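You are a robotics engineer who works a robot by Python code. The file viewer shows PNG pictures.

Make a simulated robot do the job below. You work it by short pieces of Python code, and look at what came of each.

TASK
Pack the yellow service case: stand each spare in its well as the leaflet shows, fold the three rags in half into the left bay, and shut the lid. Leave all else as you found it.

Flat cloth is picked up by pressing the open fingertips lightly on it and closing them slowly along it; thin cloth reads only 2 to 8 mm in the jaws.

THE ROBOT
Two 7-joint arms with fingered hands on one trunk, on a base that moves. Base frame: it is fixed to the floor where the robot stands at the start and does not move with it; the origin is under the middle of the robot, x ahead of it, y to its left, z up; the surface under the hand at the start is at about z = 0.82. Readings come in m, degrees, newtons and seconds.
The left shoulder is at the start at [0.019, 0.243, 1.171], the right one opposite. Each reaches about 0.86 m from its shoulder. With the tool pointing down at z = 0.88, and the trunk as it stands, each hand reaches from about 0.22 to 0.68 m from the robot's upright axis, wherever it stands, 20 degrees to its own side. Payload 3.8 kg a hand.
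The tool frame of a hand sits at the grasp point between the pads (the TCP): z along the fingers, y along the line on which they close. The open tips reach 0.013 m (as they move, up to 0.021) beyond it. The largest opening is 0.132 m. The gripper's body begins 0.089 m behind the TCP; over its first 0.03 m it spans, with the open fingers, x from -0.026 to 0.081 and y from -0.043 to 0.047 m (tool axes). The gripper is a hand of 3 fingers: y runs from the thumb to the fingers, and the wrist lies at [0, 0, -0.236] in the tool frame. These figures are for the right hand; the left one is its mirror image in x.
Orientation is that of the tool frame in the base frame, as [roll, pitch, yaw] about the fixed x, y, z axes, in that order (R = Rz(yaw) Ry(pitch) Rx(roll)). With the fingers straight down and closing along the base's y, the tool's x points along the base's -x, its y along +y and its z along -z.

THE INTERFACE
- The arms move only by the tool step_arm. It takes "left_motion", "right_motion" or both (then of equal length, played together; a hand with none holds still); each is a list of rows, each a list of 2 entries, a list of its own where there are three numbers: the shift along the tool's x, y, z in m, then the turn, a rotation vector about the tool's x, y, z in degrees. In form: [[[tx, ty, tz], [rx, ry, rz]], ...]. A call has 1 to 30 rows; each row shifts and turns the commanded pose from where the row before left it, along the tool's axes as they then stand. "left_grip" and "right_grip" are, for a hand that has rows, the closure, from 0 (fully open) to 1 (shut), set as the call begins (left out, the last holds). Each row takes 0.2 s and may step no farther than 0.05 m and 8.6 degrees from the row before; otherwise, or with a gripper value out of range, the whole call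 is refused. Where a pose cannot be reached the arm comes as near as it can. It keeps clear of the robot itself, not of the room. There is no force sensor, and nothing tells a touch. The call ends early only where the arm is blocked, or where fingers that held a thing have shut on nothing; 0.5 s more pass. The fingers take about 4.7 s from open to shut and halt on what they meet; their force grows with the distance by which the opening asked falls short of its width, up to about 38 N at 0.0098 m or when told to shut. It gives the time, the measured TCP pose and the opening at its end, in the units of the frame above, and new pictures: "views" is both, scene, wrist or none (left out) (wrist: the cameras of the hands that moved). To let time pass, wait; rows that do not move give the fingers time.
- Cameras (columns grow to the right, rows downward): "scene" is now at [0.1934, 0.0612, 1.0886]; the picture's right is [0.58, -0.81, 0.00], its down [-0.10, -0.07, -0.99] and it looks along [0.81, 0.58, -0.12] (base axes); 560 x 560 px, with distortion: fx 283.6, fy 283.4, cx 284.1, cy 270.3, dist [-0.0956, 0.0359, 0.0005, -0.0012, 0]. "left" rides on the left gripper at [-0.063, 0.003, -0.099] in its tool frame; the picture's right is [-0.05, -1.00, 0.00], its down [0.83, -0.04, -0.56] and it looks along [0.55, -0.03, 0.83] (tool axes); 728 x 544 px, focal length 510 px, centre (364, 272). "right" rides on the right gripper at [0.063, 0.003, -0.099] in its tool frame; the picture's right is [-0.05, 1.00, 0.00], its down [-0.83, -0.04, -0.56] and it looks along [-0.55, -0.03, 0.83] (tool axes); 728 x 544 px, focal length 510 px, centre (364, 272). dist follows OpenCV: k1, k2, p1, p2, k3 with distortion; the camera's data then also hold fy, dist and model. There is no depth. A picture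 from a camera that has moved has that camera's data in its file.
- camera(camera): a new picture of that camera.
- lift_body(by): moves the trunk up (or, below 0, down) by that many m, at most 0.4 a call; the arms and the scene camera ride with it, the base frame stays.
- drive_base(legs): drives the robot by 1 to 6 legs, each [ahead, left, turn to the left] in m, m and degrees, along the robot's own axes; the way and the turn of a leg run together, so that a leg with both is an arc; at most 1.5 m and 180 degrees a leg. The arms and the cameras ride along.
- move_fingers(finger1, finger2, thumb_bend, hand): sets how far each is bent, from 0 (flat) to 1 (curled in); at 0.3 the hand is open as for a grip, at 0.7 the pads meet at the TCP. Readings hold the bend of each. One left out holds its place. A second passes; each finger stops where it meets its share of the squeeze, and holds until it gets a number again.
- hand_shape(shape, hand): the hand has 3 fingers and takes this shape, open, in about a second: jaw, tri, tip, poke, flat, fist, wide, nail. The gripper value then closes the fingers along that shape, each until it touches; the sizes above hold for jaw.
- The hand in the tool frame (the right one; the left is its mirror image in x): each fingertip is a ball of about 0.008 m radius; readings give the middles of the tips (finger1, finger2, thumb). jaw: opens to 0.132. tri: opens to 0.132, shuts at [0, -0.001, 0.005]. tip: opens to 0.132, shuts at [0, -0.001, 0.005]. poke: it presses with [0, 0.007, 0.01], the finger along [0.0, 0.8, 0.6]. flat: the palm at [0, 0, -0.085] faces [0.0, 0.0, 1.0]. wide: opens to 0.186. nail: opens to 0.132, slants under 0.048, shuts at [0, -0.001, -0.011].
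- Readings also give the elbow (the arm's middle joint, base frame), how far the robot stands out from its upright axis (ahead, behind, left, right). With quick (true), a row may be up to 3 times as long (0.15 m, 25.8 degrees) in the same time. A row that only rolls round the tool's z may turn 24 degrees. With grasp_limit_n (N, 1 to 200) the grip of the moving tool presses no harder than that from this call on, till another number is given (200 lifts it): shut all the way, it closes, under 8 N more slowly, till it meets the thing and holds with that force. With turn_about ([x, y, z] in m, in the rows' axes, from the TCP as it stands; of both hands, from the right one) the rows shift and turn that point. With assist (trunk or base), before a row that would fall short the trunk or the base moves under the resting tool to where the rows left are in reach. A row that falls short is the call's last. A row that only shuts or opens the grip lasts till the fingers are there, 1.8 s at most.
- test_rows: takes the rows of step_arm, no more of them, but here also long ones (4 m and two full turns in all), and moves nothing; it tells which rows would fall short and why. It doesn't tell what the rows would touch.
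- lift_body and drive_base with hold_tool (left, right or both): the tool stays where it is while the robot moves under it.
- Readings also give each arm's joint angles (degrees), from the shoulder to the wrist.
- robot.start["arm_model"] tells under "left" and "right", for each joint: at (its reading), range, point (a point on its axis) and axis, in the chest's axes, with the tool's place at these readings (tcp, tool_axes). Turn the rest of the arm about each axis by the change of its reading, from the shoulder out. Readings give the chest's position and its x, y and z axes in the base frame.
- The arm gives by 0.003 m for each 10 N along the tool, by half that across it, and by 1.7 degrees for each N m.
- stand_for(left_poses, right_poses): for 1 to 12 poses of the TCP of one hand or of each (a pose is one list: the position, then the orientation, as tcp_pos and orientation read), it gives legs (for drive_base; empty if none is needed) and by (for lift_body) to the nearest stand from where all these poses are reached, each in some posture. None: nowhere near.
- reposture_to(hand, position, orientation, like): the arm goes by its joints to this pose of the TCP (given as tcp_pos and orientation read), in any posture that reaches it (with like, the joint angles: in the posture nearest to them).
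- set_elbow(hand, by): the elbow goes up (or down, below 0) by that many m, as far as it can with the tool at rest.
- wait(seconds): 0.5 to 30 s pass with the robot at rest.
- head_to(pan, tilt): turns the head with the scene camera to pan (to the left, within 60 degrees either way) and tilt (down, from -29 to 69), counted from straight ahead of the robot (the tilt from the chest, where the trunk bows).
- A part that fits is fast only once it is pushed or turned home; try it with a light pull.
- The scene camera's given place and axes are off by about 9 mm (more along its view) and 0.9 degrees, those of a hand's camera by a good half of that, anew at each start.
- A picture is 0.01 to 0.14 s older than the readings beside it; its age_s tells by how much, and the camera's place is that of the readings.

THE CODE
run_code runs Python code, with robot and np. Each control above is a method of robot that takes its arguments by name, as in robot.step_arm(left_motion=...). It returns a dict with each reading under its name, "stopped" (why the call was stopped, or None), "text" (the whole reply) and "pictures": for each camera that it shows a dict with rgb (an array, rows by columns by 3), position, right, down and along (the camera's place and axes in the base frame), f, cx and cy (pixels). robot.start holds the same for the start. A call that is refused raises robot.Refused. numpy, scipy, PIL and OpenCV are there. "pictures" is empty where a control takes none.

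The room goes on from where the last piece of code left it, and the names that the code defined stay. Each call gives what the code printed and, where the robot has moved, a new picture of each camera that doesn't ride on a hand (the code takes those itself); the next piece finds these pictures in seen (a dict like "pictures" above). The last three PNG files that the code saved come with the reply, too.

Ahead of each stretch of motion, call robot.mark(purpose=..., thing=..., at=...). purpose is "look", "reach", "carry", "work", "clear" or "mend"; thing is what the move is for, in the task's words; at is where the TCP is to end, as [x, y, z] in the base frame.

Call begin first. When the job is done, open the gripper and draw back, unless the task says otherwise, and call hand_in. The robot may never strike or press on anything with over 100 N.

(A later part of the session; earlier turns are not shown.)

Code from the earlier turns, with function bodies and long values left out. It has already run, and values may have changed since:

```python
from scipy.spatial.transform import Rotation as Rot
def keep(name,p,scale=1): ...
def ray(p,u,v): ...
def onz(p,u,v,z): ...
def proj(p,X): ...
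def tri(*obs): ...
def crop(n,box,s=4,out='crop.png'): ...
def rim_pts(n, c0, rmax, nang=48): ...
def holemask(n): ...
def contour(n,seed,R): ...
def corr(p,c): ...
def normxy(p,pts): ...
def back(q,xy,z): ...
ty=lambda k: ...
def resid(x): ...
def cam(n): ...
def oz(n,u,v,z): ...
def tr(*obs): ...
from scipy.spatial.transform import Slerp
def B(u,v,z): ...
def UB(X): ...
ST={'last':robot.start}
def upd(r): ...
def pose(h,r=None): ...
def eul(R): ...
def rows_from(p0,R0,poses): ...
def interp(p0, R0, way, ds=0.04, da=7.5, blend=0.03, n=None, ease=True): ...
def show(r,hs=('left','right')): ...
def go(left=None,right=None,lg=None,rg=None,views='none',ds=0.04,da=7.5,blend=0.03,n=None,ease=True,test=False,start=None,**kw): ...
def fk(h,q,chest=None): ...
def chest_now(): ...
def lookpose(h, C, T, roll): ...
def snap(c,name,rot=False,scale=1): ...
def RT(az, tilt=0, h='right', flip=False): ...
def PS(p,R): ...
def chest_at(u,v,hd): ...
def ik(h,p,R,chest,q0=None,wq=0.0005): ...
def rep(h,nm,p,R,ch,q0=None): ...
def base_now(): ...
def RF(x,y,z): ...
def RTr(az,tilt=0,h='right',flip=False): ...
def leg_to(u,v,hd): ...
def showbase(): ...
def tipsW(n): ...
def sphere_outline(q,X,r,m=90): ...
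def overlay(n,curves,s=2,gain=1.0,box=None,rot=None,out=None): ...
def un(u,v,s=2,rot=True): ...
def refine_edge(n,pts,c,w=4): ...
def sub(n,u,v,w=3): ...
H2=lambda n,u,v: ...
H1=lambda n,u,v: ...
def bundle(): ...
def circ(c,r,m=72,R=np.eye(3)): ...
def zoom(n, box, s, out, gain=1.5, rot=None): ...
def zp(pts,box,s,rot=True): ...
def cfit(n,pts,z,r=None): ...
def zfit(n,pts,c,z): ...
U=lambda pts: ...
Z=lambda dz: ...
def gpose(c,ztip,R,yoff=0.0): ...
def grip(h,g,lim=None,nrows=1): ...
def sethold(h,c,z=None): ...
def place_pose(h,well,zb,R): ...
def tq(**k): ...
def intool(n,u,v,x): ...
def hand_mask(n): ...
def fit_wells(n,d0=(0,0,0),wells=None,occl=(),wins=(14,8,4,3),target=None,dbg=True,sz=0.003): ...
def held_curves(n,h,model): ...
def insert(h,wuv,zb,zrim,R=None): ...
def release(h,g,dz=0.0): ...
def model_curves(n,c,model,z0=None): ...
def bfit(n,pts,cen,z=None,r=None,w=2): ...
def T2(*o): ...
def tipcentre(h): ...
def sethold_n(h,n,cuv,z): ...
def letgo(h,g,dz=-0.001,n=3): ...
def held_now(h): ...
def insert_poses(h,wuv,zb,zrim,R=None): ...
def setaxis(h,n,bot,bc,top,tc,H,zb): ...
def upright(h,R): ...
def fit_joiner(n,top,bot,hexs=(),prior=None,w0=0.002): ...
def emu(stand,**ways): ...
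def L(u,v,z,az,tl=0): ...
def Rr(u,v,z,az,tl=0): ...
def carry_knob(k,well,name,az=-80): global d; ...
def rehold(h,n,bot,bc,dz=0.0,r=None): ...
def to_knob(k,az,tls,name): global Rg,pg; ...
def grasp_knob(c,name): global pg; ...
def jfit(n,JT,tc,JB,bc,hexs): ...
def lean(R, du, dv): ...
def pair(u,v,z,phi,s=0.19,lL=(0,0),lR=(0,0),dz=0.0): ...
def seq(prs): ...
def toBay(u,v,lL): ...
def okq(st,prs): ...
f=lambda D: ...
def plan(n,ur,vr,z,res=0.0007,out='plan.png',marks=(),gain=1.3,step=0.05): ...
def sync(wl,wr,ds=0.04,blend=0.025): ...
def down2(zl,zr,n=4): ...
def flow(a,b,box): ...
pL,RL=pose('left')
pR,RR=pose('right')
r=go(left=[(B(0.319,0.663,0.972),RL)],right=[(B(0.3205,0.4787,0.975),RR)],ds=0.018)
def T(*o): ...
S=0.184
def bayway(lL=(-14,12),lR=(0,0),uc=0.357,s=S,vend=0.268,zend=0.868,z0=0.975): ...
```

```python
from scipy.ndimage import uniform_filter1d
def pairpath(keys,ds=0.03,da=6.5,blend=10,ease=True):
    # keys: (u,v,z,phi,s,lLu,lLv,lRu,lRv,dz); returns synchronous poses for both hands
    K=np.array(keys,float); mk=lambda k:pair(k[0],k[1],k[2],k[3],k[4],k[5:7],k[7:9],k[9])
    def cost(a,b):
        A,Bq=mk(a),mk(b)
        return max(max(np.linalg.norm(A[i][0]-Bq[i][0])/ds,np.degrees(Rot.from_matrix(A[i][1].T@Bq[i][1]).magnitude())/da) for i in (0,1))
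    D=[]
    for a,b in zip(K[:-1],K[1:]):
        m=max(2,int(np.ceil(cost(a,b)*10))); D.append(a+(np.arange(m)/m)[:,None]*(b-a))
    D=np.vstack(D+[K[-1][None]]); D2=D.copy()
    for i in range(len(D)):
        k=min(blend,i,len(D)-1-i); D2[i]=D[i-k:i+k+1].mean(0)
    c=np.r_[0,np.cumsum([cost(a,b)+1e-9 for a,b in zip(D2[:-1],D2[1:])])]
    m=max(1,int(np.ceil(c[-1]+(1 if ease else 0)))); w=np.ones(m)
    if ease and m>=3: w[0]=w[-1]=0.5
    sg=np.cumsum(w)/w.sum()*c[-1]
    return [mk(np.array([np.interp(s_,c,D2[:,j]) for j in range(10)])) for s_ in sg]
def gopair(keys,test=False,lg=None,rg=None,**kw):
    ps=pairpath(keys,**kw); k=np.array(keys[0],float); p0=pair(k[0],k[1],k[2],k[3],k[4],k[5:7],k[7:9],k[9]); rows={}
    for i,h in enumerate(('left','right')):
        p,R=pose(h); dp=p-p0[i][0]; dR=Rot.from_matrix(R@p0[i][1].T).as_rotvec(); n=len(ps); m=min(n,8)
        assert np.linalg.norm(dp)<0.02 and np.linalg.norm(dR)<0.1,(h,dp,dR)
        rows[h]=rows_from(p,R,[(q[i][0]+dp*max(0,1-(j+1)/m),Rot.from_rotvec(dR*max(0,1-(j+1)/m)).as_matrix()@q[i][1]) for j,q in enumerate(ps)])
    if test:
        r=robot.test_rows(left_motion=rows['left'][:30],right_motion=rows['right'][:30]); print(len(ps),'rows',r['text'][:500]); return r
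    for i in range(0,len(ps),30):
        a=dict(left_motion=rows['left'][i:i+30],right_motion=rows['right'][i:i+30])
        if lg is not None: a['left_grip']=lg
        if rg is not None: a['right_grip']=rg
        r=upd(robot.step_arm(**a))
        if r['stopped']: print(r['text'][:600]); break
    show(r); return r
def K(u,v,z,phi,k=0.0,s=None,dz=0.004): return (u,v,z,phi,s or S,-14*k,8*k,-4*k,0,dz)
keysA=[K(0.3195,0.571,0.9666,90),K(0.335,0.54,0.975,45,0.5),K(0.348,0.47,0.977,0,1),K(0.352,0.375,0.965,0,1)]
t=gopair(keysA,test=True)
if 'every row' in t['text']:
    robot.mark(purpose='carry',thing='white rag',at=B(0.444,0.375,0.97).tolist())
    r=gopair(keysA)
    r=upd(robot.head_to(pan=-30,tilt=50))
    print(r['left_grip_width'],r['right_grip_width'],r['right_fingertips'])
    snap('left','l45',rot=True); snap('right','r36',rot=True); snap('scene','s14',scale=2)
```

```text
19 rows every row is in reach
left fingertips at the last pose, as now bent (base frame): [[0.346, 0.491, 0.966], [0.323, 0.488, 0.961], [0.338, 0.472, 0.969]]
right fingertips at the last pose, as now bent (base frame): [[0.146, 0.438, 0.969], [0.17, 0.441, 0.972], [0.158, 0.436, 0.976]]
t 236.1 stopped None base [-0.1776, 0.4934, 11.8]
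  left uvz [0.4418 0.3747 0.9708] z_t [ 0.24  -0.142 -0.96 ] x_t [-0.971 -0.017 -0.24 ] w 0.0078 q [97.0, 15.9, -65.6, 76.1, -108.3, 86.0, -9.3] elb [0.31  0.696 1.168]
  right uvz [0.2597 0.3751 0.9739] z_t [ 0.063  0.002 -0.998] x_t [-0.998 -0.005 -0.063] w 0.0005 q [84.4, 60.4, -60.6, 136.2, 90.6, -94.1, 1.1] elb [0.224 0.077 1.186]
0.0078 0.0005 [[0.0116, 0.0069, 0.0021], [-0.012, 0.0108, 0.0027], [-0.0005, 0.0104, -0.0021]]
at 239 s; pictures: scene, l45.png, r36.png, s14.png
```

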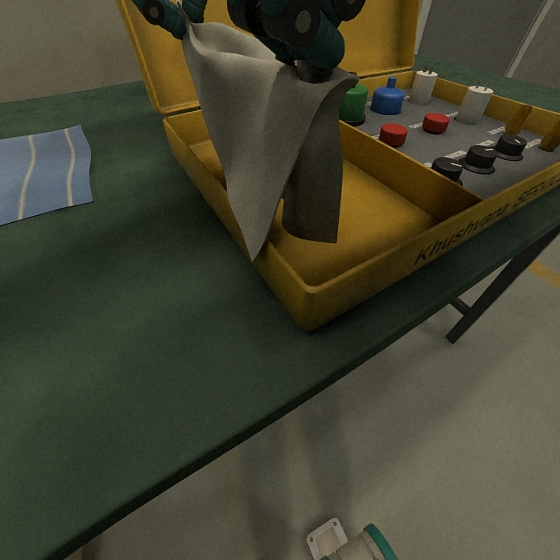

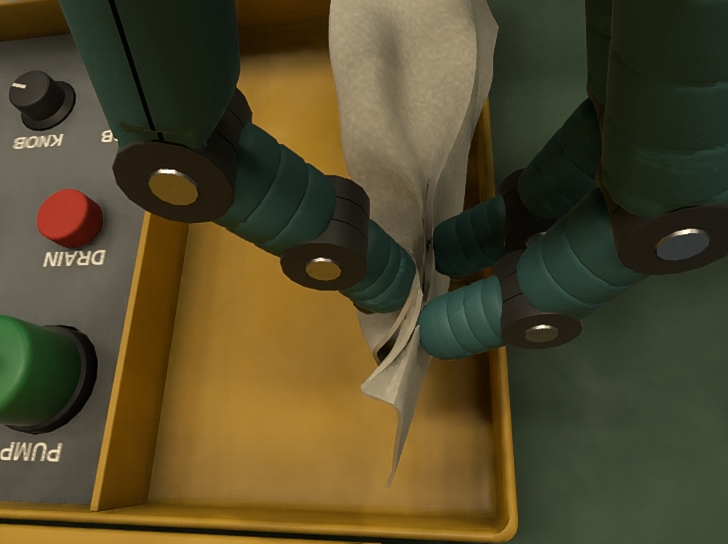

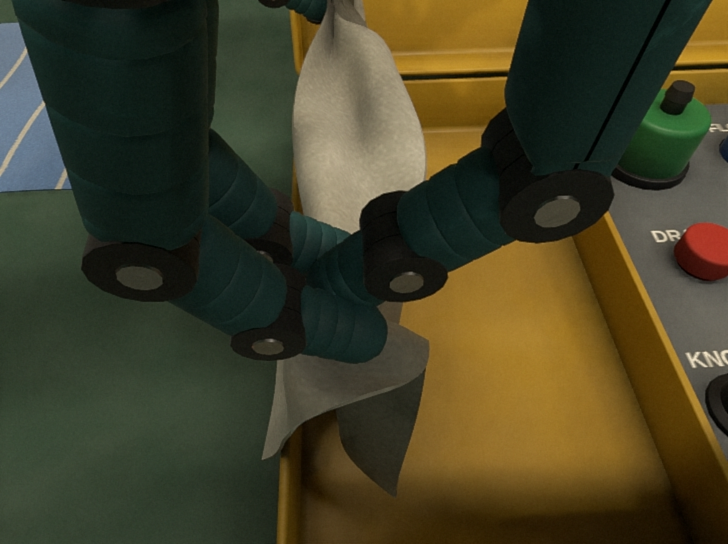

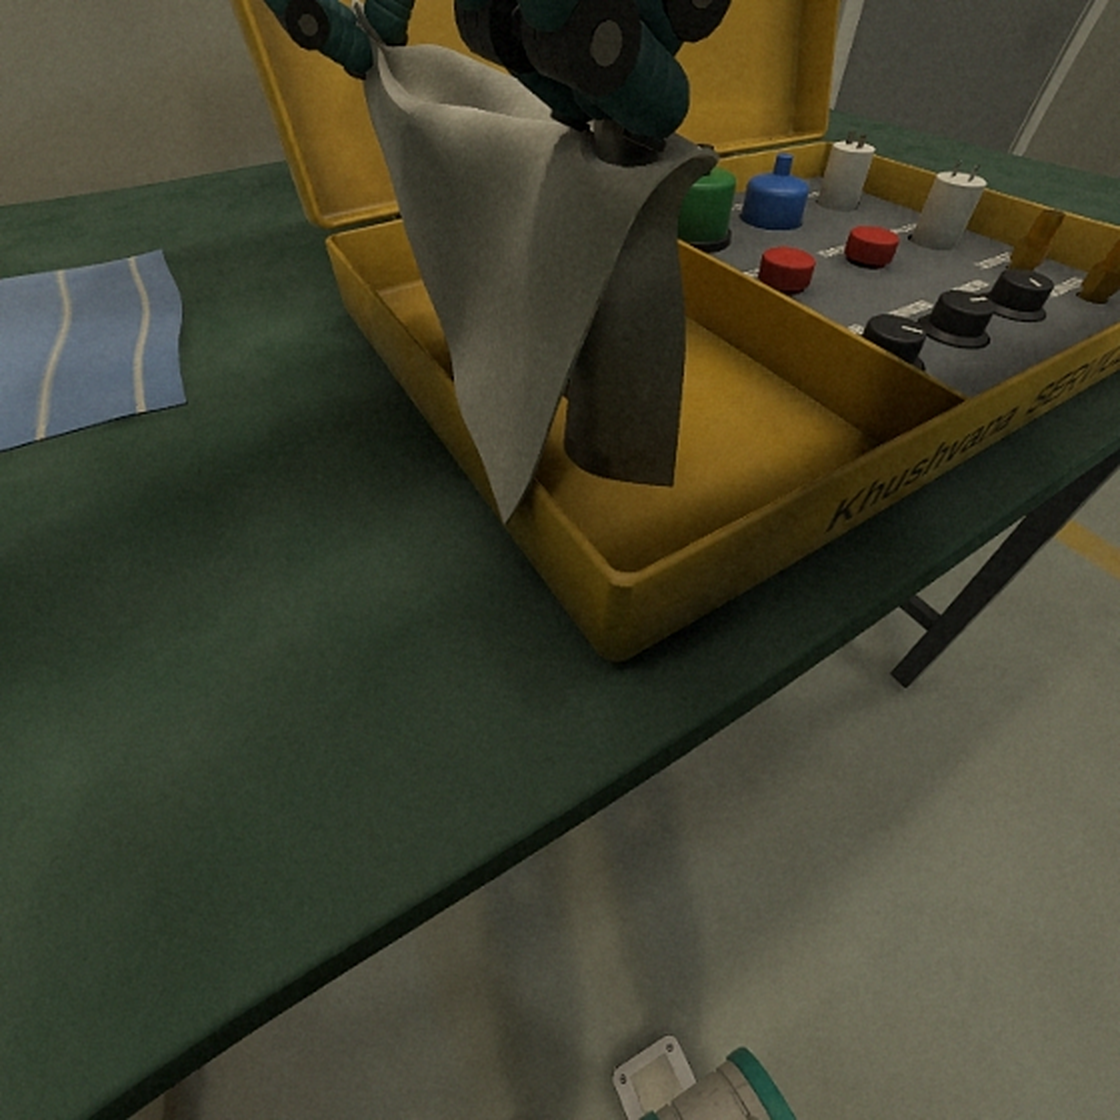

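```python
print('inner near',T(('s14',336,243),('r36',*un(395,495,1))))
print('outer near',T(('s14',253,261.5),('r36',*un(263,459,1))))
for z in (0.85,0.87,0.89): print(z,'l45 outer far corner',UB(oz('l45',*un(388,486,1),z)),'inner?',UB(oz('l45',*un(382,362,1),z)),'s14 bottom edge',UB(oz('s14',283,226,z)))
zoom('l45',(280,200,520,520),3,'z.png')
```

```text
inner near (array([0.2383, 0.368 , 0.86  ]), [0.0002, 0.0002])
outer near (array([0.2572, 0.4237, 0.8551]), [0.0001, 0.0001])
0.85 l45 outer far corner [0.4959 0.3634 0.85  ] inner? [0.4425 0.3607 0.85  ] s14 bottom edge [0.2836 0.384  0.85  ]
0.87 l45 outer far corner [0.495  0.3656 0.87  ] inner? [0.446  0.3631 0.87  ] s14 bottom edge [0.2631 0.3963 0.87  ]
0.89 l45 outer far corner [0.494  0.3679 0.89  ] inner? [0.4496 0.3656 0.89  ] s14 bottom edge [0.2425 0.4087 0.89  ]
at 239 s; pictures: z.png
```

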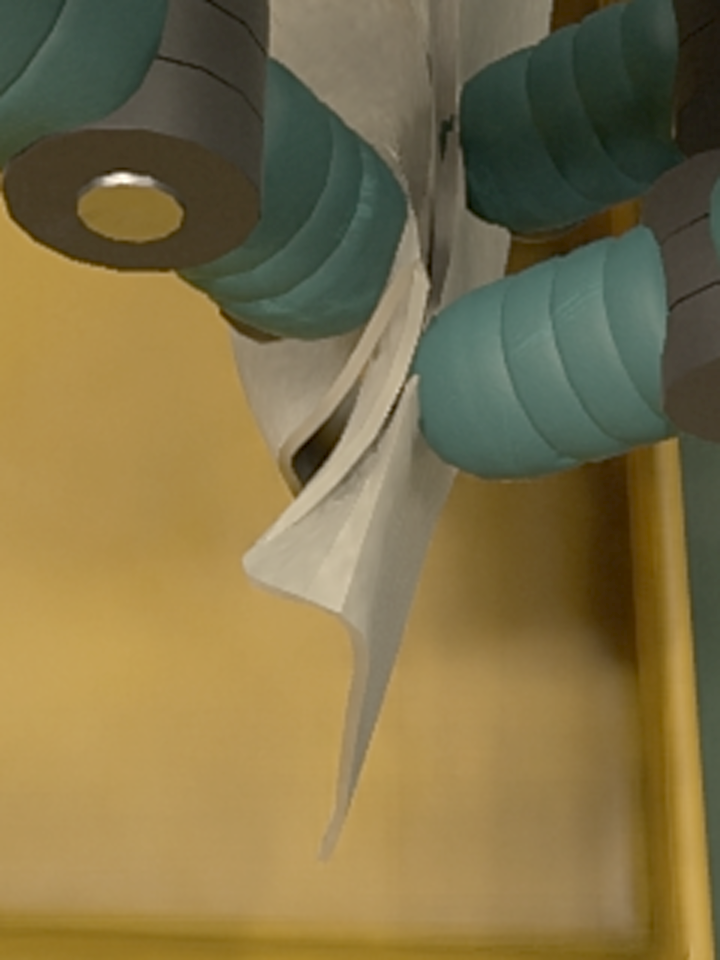

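```python
keysB=[K(0.352,0.375,0.965,0,1),K(0.350,0.376,0.938,0,1),K(0.350,0.335,0.912,0,1),K(0.350,0.295,0.886,0,1),K(0.350,0.268,0.870,0,1)]
t=gopair(keysB,test=True,ds=0.015,blend=6)
if 'every row' in t['text']:
    robot.mark(purpose='carry',thing='white rag',at=B(0.442,0.268,0.875).tolist())
    r=gopair(keysB,ds=0.015,blend=6)
    print(r['left_grip_width'],r['right_grip_width'],r['right_fingertips'])
    snap('left','l46',rot=True); snap('right','r37',rot=True); snap('scene','s15',scale=2)
```

```text
12 rows every row is in reach
left fingertips at the last pose, as now bent (base frame): [[0.371, 0.388, 0.87], [0.347, 0.385, 0.865], [0.362, 0.369, 0.873]]
right fingertips at the last pose, as now bent (base frame): [[0.171, 0.326, 0.877], [0.194, 0.336, 0.877], [0.182, 0.332, 0.881]]
t 241.6 stopped None base [-0.1776, 0.4933, 11.8]
  left uvz [0.4403 0.2689 0.8745] z_t [ 0.245 -0.137 -0.96 ] x_t [-0.969 -0.015 -0.245] w 0.0078 q [97.7, -10.0, -70.7, 38.4, -111.8, 72.9, -18.8] elb [0.25  0.568 1.132]
  right uvz [0.2571 0.2682 0.8788] z_t [ 0.07  -0.004 -0.998] x_t [-0.998  0.003 -0.07 ] w 0.0005 q [65.3, 78.9, -65.4, 138.2, 75.0, -79.9, -16.2] elb [ 0.126 -0.003  1.167]
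0.0078 0.0005 [[0.0116, 0.0069, 0.0021], [-0.012, 0.0108, 0.0027], [-0.0005, 0.0104, -0.0021]]
at 242 s; pictures: scene, l46.png, r37.png, s15.png
```

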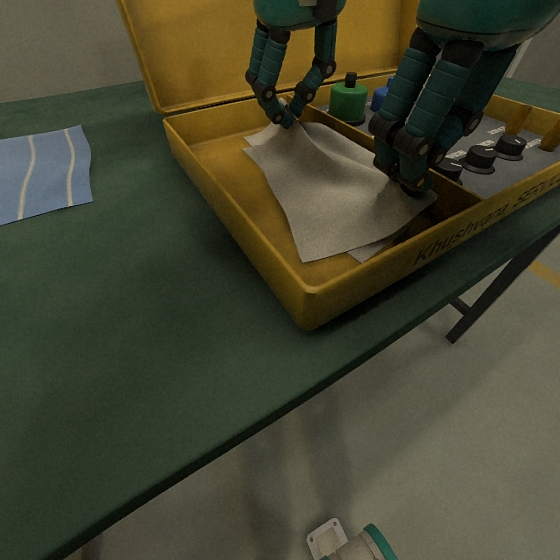

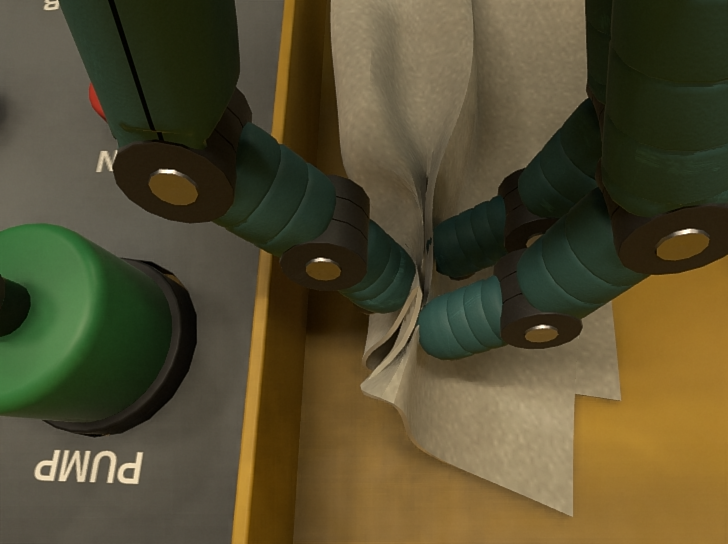

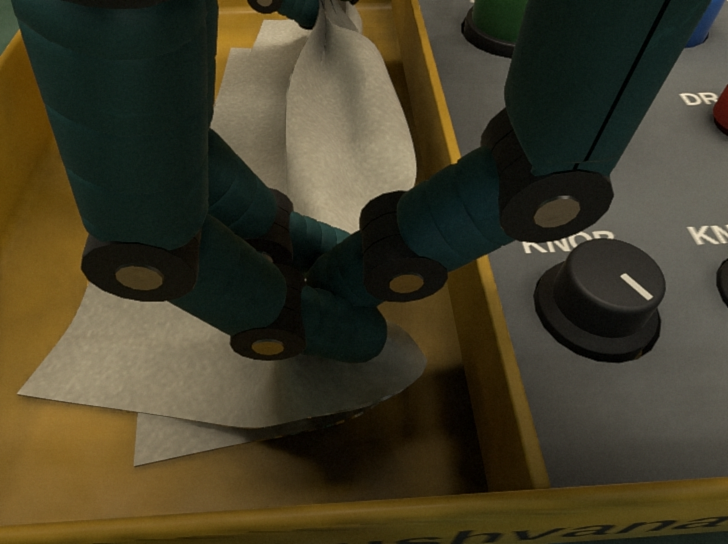

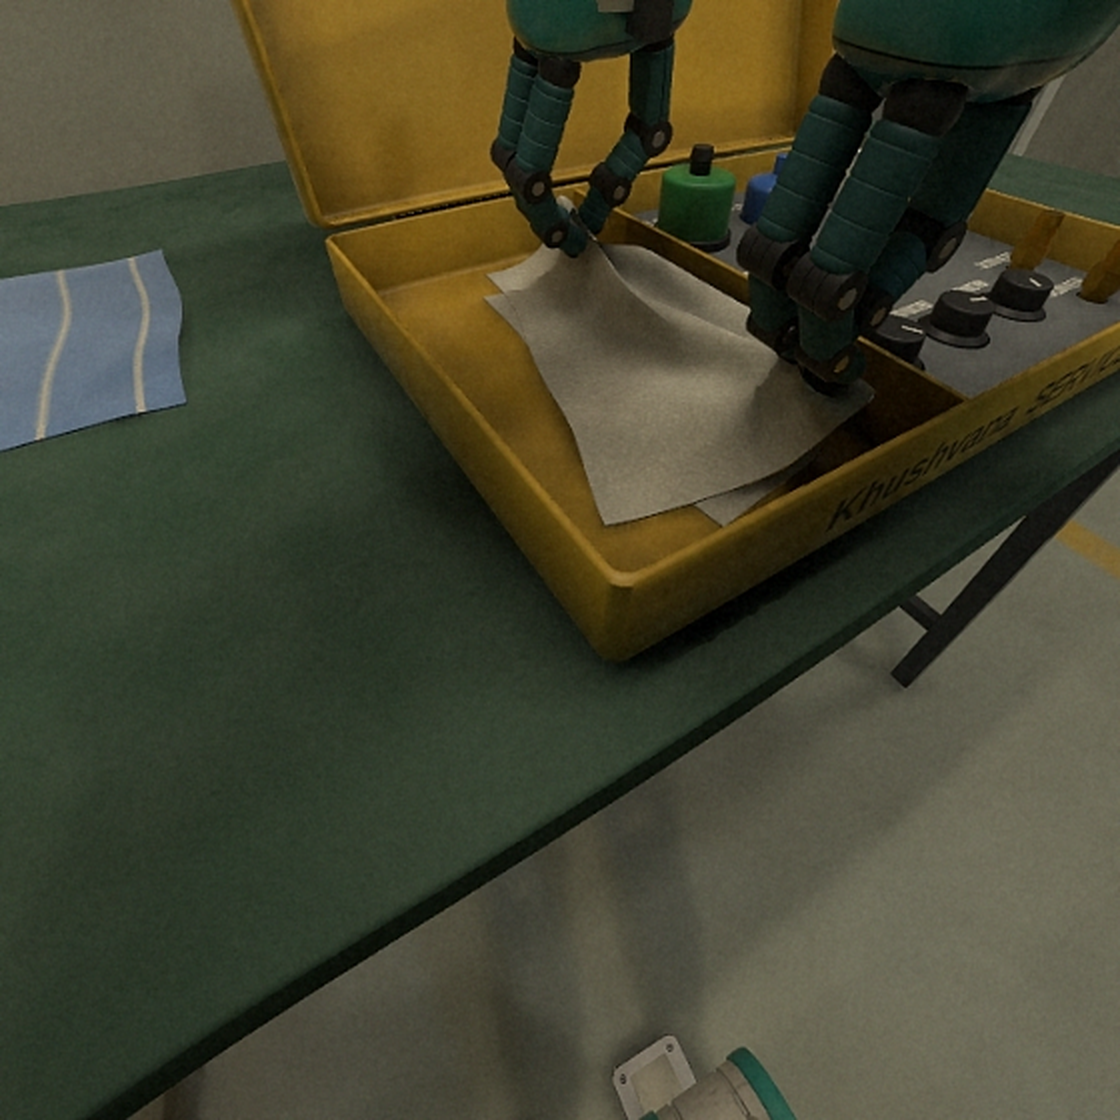

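```python
print('top near',T(('s15',303,262),('r37',*un(18,395,1))))
print('bot near',T(('s15',362,263),('r37',*un(135,465,1))))
print('top far',T(('s15',242.5,137.5),('l46',*un(573,516,1))))
print('bot far',T(('s15',242,149),('l46',*un(620,400,1))))
print('fold near',T(('s15',437,197),('r37',*un(425,362,1))))
plan('s15',(0.19,0.53),(0.2,0.43),0.832,res=0.0004,out='plan.png',step=0.02)
```

```text
top near (array([0.2565, 0.3823, 0.8323]), [0.0003, 0.0003])
bot near (array([0.2327, 0.3414, 0.8301]), [0.0004, 0.0004])
top far (array([0.4978, 0.3184, 0.8283]), [0.0008, 0.0008])
bot far (array([0.4663, 0.3348, 0.8283]), [0.0002, 0.0002])
fold near (array([0.2422, 0.2558, 0.8605]), [0.0033, 0.0033])
at 242 s; pictures: plan.png
```

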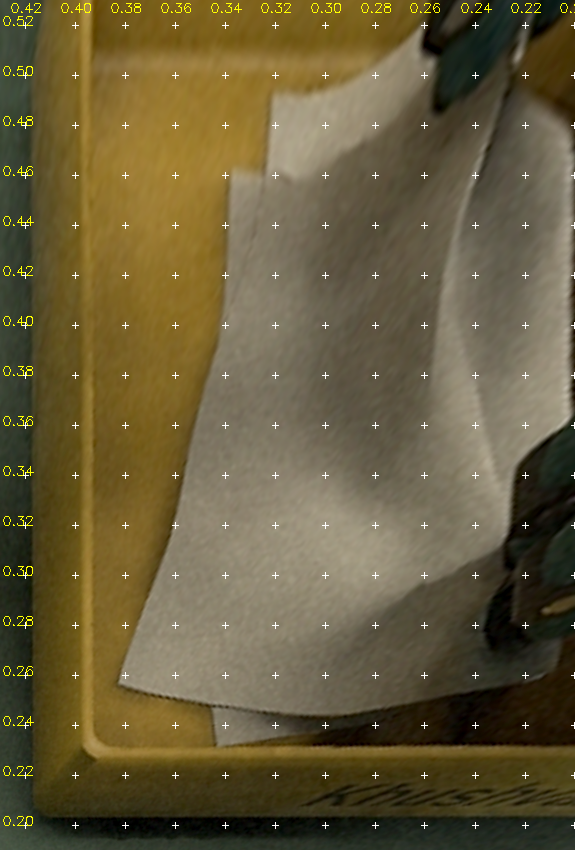

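```python
def gosync(L=None,R=None,RL=None,RR=None,ds=0.02,da=6.5,blend=6,test=False,lg=None,rg=None,ease=True,extra=0,**kw):
    # keyframes (uvz) for each hand, reached at the same moments; optional orientation per keyframe
    hs=[(h,k,o) for h,k,o in (('left',L,RL),('right',R,RR)) if k is not None]; n=len(hs[0][1]); st={}; Pk={}; Qk={}
    for h,k,o in hs:
        p,Rm=pose(h); st[h]=(p,Rm); Pk[h]=np.array([p]+[B(*x) for x in k])
        o=[Rm]*n if o is None else (o if isinstance(o,list) else [o]*n); Qk[h]=Slerp(np.arange(n+1),Rot.from_matrix([Rm]+o))
    ts=[]
    for i in range(n):
        c=max(max(np.linalg.norm(Pk[h][i+1]-Pk[h][i])/ds,np.degrees((Qk[h](i).inv()*Qk[h](i+1)).magnitude())/da) for h in Pk)
        m=max(2,int(np.ceil(c*10))); ts+=list(i+np.arange(m)/m)
    ts=np.array(ts+[n]); D={};Q={}
    for h in Pk:
        d=np.stack([np.interp(ts,np.arange(n+1),Pk[h][:,j]) for j in range(3)],1); q=Qk[h](ts).as_quat()
        for i in range(1,len(q)):
            if q[i]@q[i-1]<0: q[i]*=-1
        d2=d.copy();q2=q.copy()
        for i in range(len(d)):
            k=min(blend,i,len(d)-1-i); d2[i]=d[i-k:i+k+1].mean(0); q2[i]=q[i-k:i+k+1].mean(0)
        D[h]=d2; Q[h]=Rot.from_quat(q2)
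    c=np.r_[0,np.cumsum(np.max([np.maximum(np.linalg.norm(np.diff(D[h],axis=0),axis=1)/ds,np.degrees((Q[h][:-1].inv()*Q[h][1:]).magnitude())/da) for h in D],0)+1e-9)]
    m=max(1,int(np.ceil(c[-1]+(1 if ease else 0)))); w=np.ones(m)
    if ease and m>=3: w[0]=w[-1]=0.5
    sg=np.minimum(np.cumsum(w)/w.sum()*c[-1],c[-1]); rows={}
    for h in D:
        sl=Slerp(c,Q[h]); rows[h]=rows_from(*st[h],[(np.array([np.interp(s_,c,D[h][:,j]) for j in range(3)]),sl(s_).as_matrix()) for s_ in sg])+[[[0,0,0],[0,0,0]]]*extra
    m+=extra
    if test:
        r=robot.test_rows(**{h+'_motion':rows[h][:30] for h in rows}); print(m,'rows',r['text'].split('\n')[0][:400]); return 'every row' in r['text']
    for i in range(0,m,30):
        a={h+'_motion':rows[h][i:i+30] for h in rows}
        if lg is not None: a['left_grip']=lg
        if rg is not None: a['right_grip']=rg
        r=upd(robot.step_arm(**a,**kw))
        if r['stopped']: print(r['text'][:600]); break
    show(r,tuple(rows)); return r
a=dict(L=[(0.440,0.31,0.915),(0.440,0.36,0.95),(0.440,0.398,0.948)],R=[(0.257,0.32,0.93),(0.257,0.36,0.962),(0.257,0.390,0.962)])
if gosync(**a,test=True):
    robot.mark(purpose='mend',thing='white rag',at=B(0.44,0.398,0.948).tolist())
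    r=gosync(**a)
    print(r['left_grip_width'],r['right_grip_width'],r['right_fingertips'])
    snap('left','l47',rot=True); snap('right','r38',rot=True); snap('scene','s16',scale=2)
```

```text
10 rows every row is in reach
t 244.2 stopped None base [-0.1776, 0.4933, 11.8]
  left uvz [0.4405 0.398  0.9484] z_t [ 0.242 -0.135 -0.961] x_t [-0.97  -0.015 -0.242] w 0.0078 q [93.8, 19.3, -66.8, 81.2, -109.9, 85.1, -8.2] elb [0.313 0.72  1.154]
  right uvz [0.2568 0.3892 0.9623] z_t [ 0.075 -0.    -0.997] x_t [-0.997  0.003 -0.075] w 0.0005 q [84.6, 57.1, -62.8, 136.4, 87.7, -93.9, 4.7] elb [0.234 0.091 1.179]
0.0078 0.0005 [[0.0116, 0.0069, 0.0021], [-0.0123, 0.0124, 0.0024], [-0.0005, 0.0104, -0.0021]]
at 245 s; pictures: scene, l47.png, r38.png, s16.png
```

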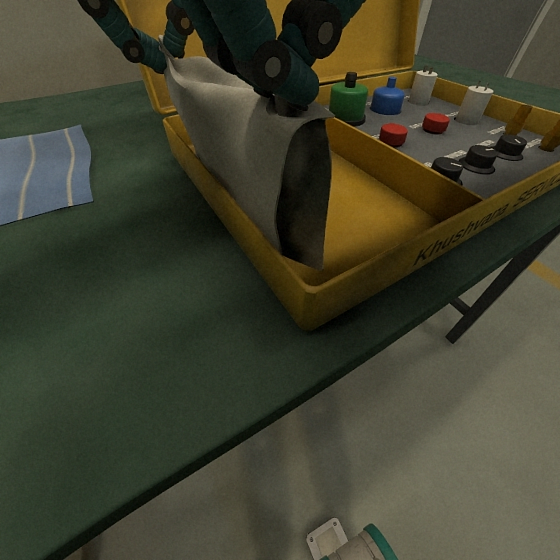

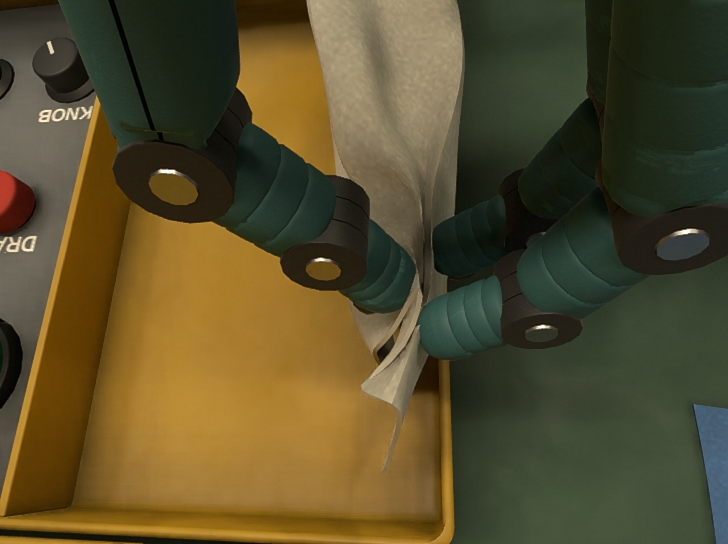

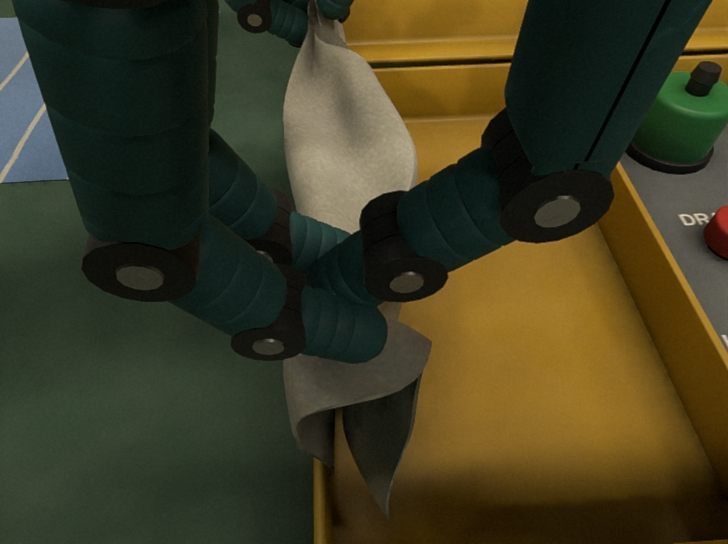

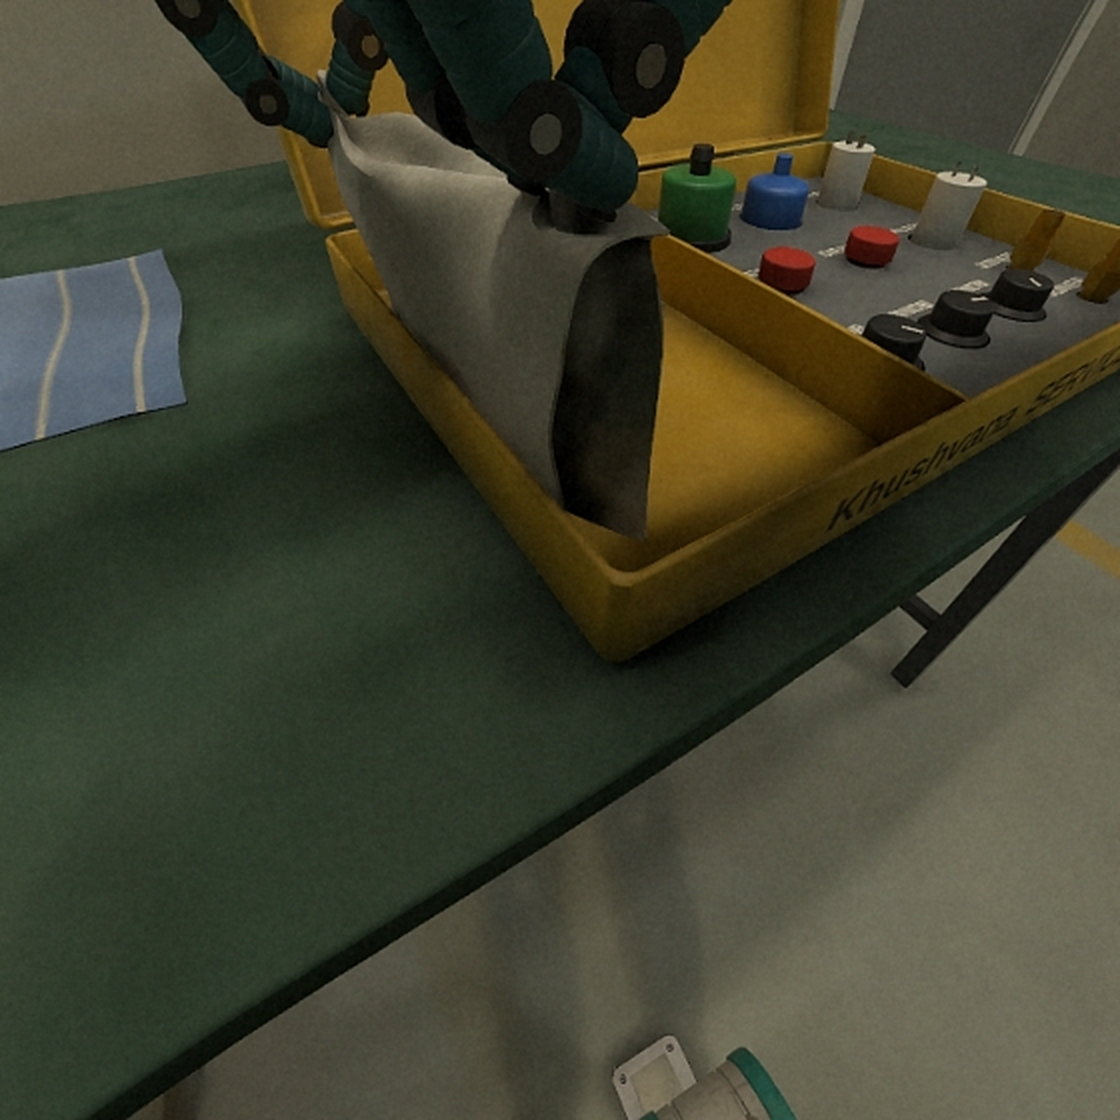

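```python
print('inner near',T(('s16',322.5,270),('r38',*un(388,518,1))))
a=dict(L=[(0.440,0.388,0.922),(0.440,0.35,0.882),(0.440,0.305,0.852)],R=[(0.257,0.376,0.938),(0.257,0.335,0.896),(0.257,0.287,0.860)],ds=0.014)
if gosync(**a,test=True):
    robot.mark(purpose='carry',thing='white rag',at=B(0.44,0.305,0.852).tolist())
    r=gosync(**a)
    print(r['left_grip_width'],r['right_grip_width'],r['right_fingertips'])
    snap('left','l48',rot=True); snap('right','r39',rot=True); snap('scene','s17',scale=2)
```

```text
inner near (array([0.2277, 0.3864, 0.8525]), [0.0005, 0.0005])
12 rows every row is in reach
t 248.1 stopped None base [-0.1776, 0.4934, 11.8]
  left uvz [0.4397 0.3045 0.8518] z_t [ 0.245 -0.135 -0.96 ] x_t [-0.969 -0.015 -0.245] w 0.0078 q [92.3, -2.0, -72.8, 52.3, -114.8, 73.4, -13.7] elb [0.274 0.613 1.113]
  right uvz [0.2572 0.287  0.8594] z_t [ 0.075  0.003 -0.997] x_t [-0.997  0.003 -0.075] w 0.0005 q [65.6, 74.4, -68.7, 137.4, 70.7, -79.7, -12.6] elb [0.143 0.008 1.15 ]
0.0078 0.0005 [[0.0116, 0.0069, 0.0021], [-0.0123, 0.0124, 0.0024], [-0.0005, 0.0104, -0.0021]]
at 248 s; pictures: scene, l48.png, r39.png, s17.png
```

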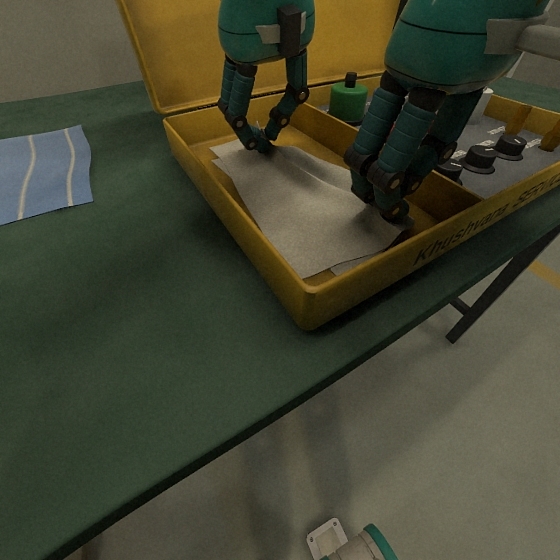

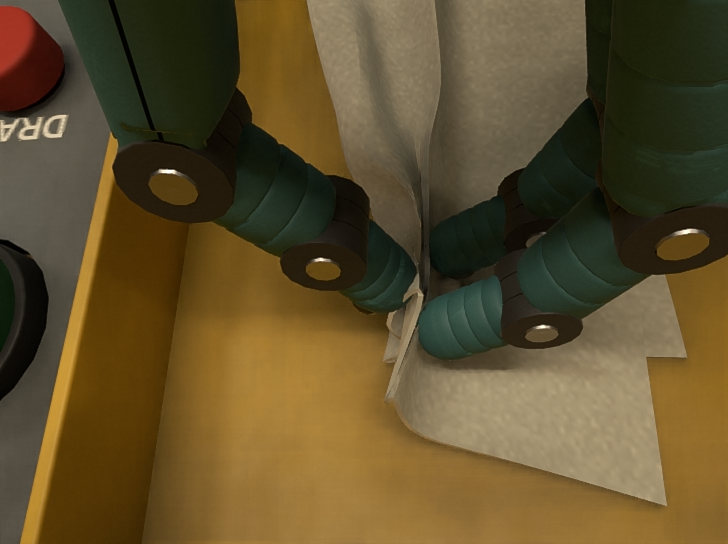

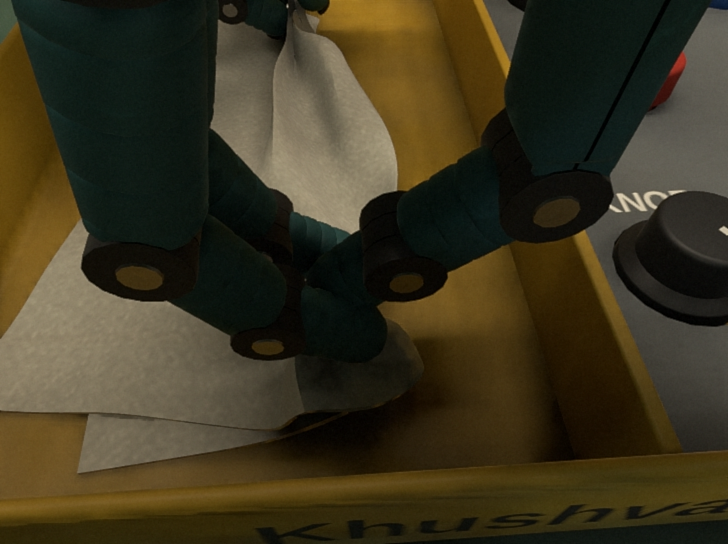

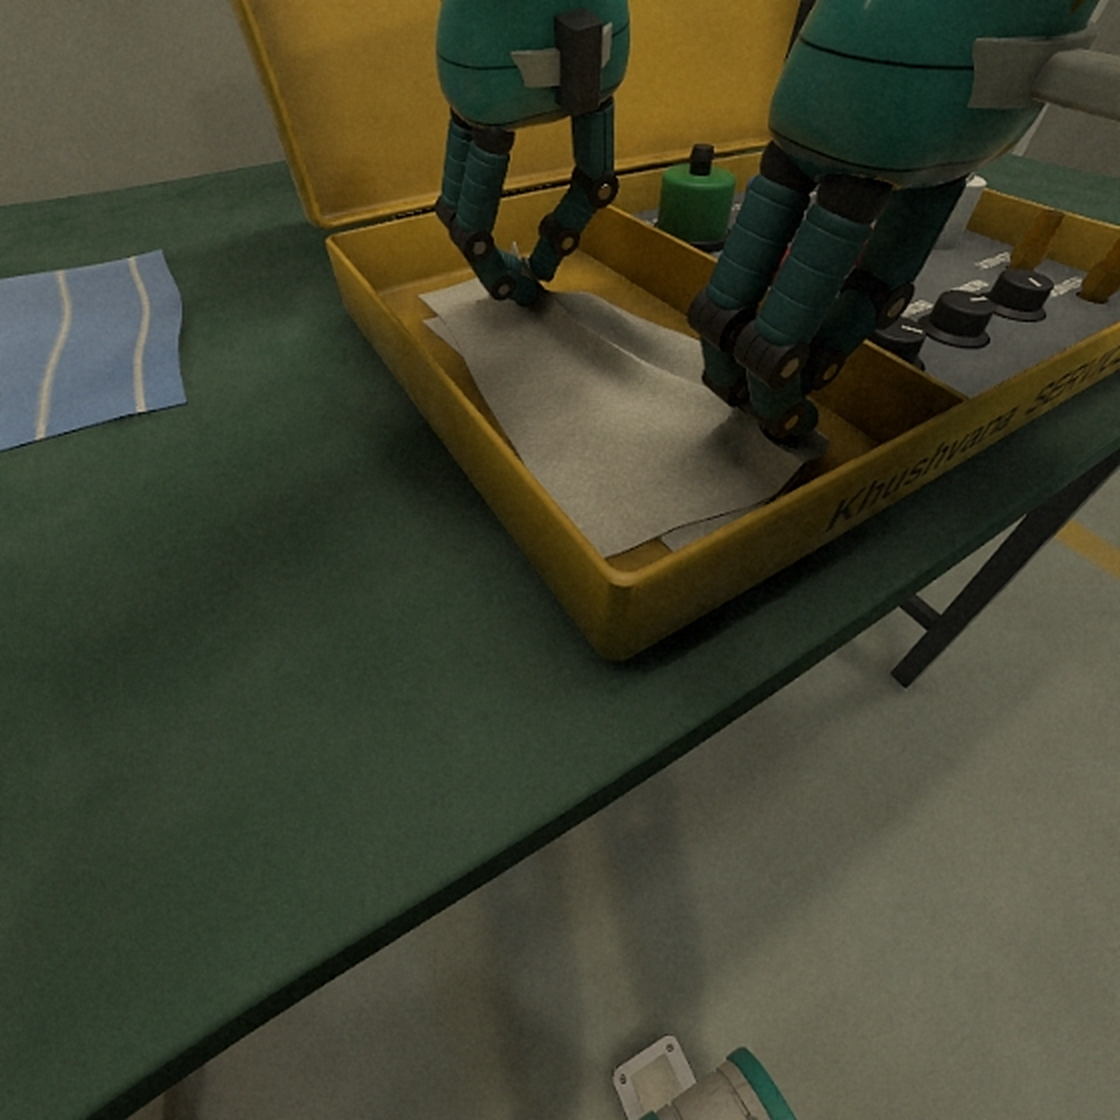

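```python
robot.mark(purpose='clear',thing='white rag',at=B(0.44,0.32,0.93).tolist())
a={}
for h,dv in (('left',0.004),('right',0.006)):
    p,R=pose(h); a[h+'_motion']=[[[0,0,0],[0,0,0]]]*4+rows_from(p,R,[(p+B(0,dv*k,dz),R) for k,dz in ((0.3,0.002),(0.6,0.006),(1,0.014),(1.5,0.026),(2,0.042),(2.5,0.058),(3,0.07))])
r=upd(robot.step_arm(**a,left_grip=1-0.04/0.132,right_grip=1-0.028/0.132)); show(r); print(r['text'][:200]); print(r['left_fingertips'],r['right_fingertips'])
snap('left','l49',rot=True); snap('right','r40',rot=True); snap('scene','s18',scale=2)
```

```text
t 251.4 stopped None base [-0.1776, 0.4934, 11.8]
  left uvz [0.4407 0.3172 0.9219] z_t [ 0.245 -0.135 -0.96 ] x_t [-0.969 -0.015 -0.245] w 0.0393 q [97.3, 3.9, -69.2, 60.6, -111.1, 80.1, -11.7] elb [0.289 0.634 1.149]
  right uvz [0.257  0.3055 0.9302] z_t [ 0.075  0.003 -0.997] x_t [-0.997  0.003 -0.075] w 0.0281 q [75.3, 74.7, -63.6, 140.1, 83.5, -85.6, -9.4] elb [0.159 0.018 1.186]
time_s: 251.4
left_tcp_pos: [0.3501, 0.415, 0.9219]
left_orientation: [-172.0, 14.2, -165.0]
left_grip_width: 0.0393
left_shape: tip
left_bend: [0.58, 0.59, 0.58]
left_fingertips: [[-0.0125, 0.0277, 0
[[-0.0125, 0.0277, 0.0053], [0.0114, 0.0261, 0.0046], [0.0004, -0.0292, 0.0041]] [[0.0123, 0.0219, 0.0051], [-0.0122, 0.0217, 0.0049], [-0.0004, -0.0229, 0.0045]]
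at 251 s; pictures: scene, l49.png, r40.png, s18.png
```

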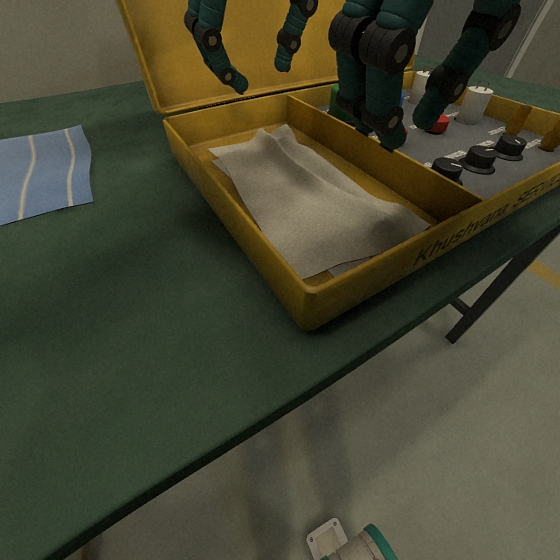

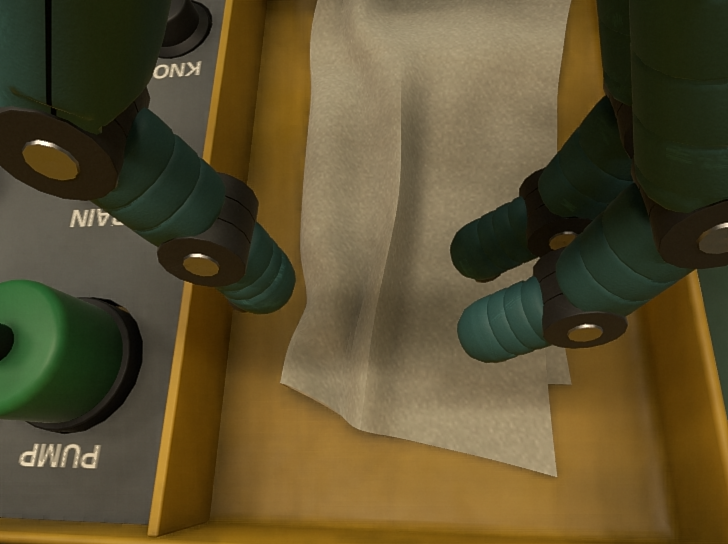

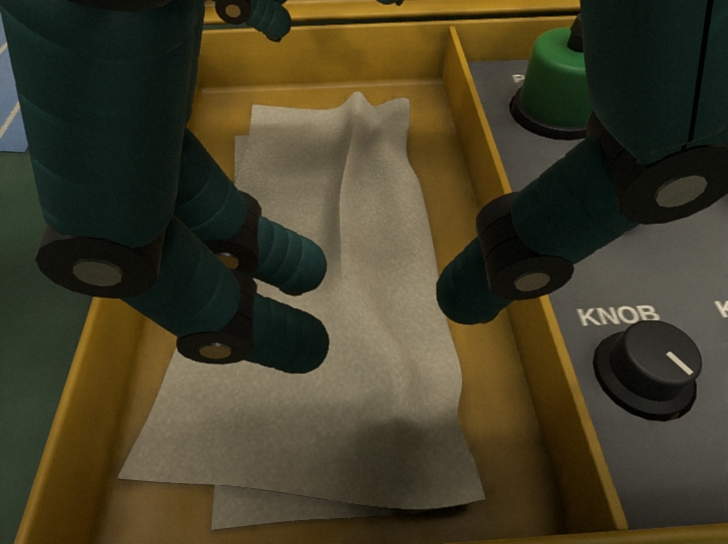

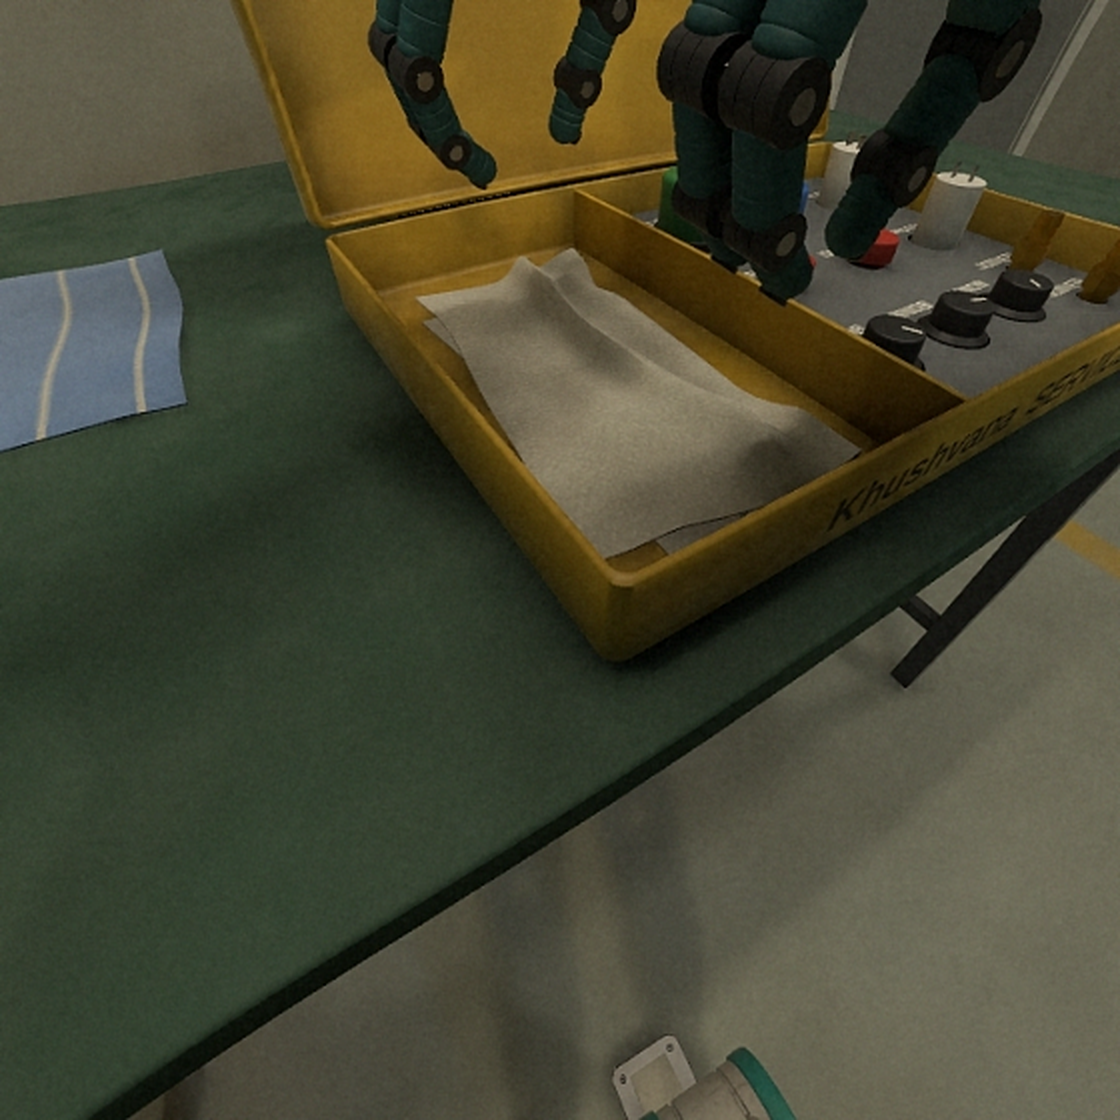

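```python
c={}
c['top near']=UB(oz('r40',*un(119,477,1),0.833)); c['bot near']=UB(oz('r40',*un(211,529,1),0.831))
c['top far']=T(('r40',*un(252,105,1)),('l49',*un(557,477,1)))[0]; c['bot far']=T(('r40',*un(236,136,1)),('l49',*un(571,384,1)))[0]
c['fold far']=T(('r40',*un(409,98,1)),('l49',*un(281,382,1)))[0]; c['fold near']=T(('r40',*un(485,498,1)),('s18',431,225.5))[0]
c['ridge far']=T(('r40',*un(359,92,1)),('l49',*un(357,429,1)))[0]
for k,v in c.items(): print(k,v)
print(np.linalg.norm((c['top near']-c['bot near'])[:2]),np.linalg.norm((c['top far']-c['bot far'])[:2]))
im=plan('r40',(0.2,0.52),(0.22,0.42),0.833,res=0.0004,out='plan.png',step=0.02)
```

```text
top near [0.2454 0.4054 0.833 ]
bot near [0.2252 0.3682 0.831 ]
top far [0.4893 0.3721 0.8316]
bot far [0.4562 0.3804 0.8314]
fold far [0.4577 0.2711 0.8525]
fold near [0.2272 0.2684 0.8415]
ridge far [0.4741 0.3004 0.8479]
0.042311713428452725 0.03410000000000001
at 251 s; pictures: plan.png
```

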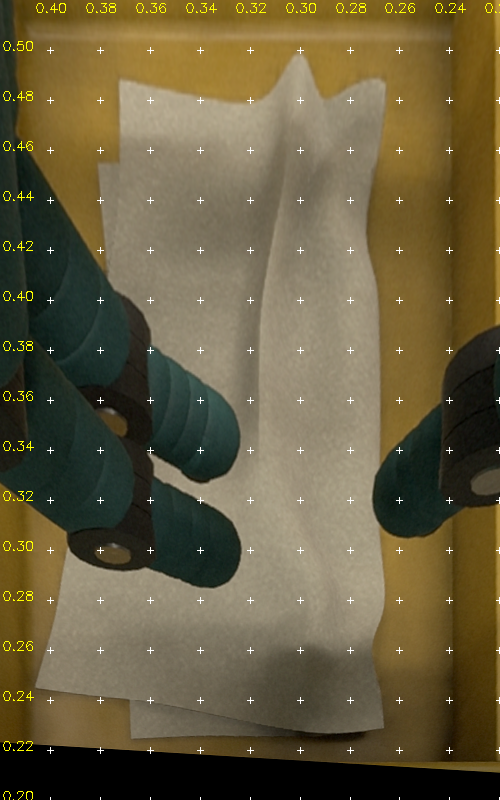

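```python
def lowtip(h):
    p,R=pose(h); return min((p+R@np.array(t))[2] for t in ST['last'][h+'_fingertips'])
RLt=lean(RT(-180,0,'left'),-12,1); RRt=lean(RT(0,0,'right'),-1,-1.5)
tipsL=np.array(ST['last']['left_fingertips']); tipsR=np.array(ST['last']['right_fingertips'])
print([UB(RLt@t) for t in tipsL],[UB(RRt@t) for t in tipsR])
zL=0.838-min((RLt@t)[2] for t in tipsL); zR=0.842-min((RRt@t)[2] for t in tipsR); print(zL,zR)
a=dict(L=[(0.452,0.328,0.87),(0.452,0.328,zL)],R=[(0.277,0.335,0.875),(0.277,0.335,zR)],RL=RLt,RR=RRt,ds=0.015)
if gosync(**a,test=True):
    robot.mark(purpose='work',thing='white rag',at=B(0.277,0.335,zR).tolist())
    r=gosync(**a)
    print('lag',pose('left')[0][2]-zL,pose('right')[0][2]-zR,lowtip('left'),lowtip('right'))
    snap('left','l50',rot=True); snap('right','r41',rot=True); snap('scene','s19',scale=2)
```

```text
[array([ 0.0134,  0.0276, -0.0031]), array([-0.0101,  0.026 , -0.0073]), array([ 0.0004, -0.0293, -0.0036])] [array([-0.0122,  0.022 , -0.0047]), array([ 0.0123,  0.0218, -0.0041]), array([ 0.0005, -0.0228, -0.0051])]
0.8453210409640566 0.84709021418514
8 rows every row is in reach
t 253.4 stopped None base [-0.1776, 0.4933, 11.8]
  left uvz [0.4518 0.3276 0.8453] z_t [ 0.203 -0.02  -0.979] x_t [-0.979 -0.005 -0.203] w 0.0393 q [94.5, -5.6, -73.8, 41.1, -110.7, 77.2, -20.8] elb [0.263 0.593 1.12 ]
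  right uvz [0.2772 0.3349 0.8472] z_t [ 0.016  0.023 -1.   ] x_t [-1.     0.    -0.016] w 0.0281 q [69.0, 63.4, -70.4, 129.2, 73.3, -82.0, -11.4] elb [0.187 0.046 1.126]
lag -2.1040964056529e-05 0.00010978581485998617 0.8379495473926285 0.8421885203514499
at 253 s; pictures: scene, l50.png, r41.png, s19.png
```

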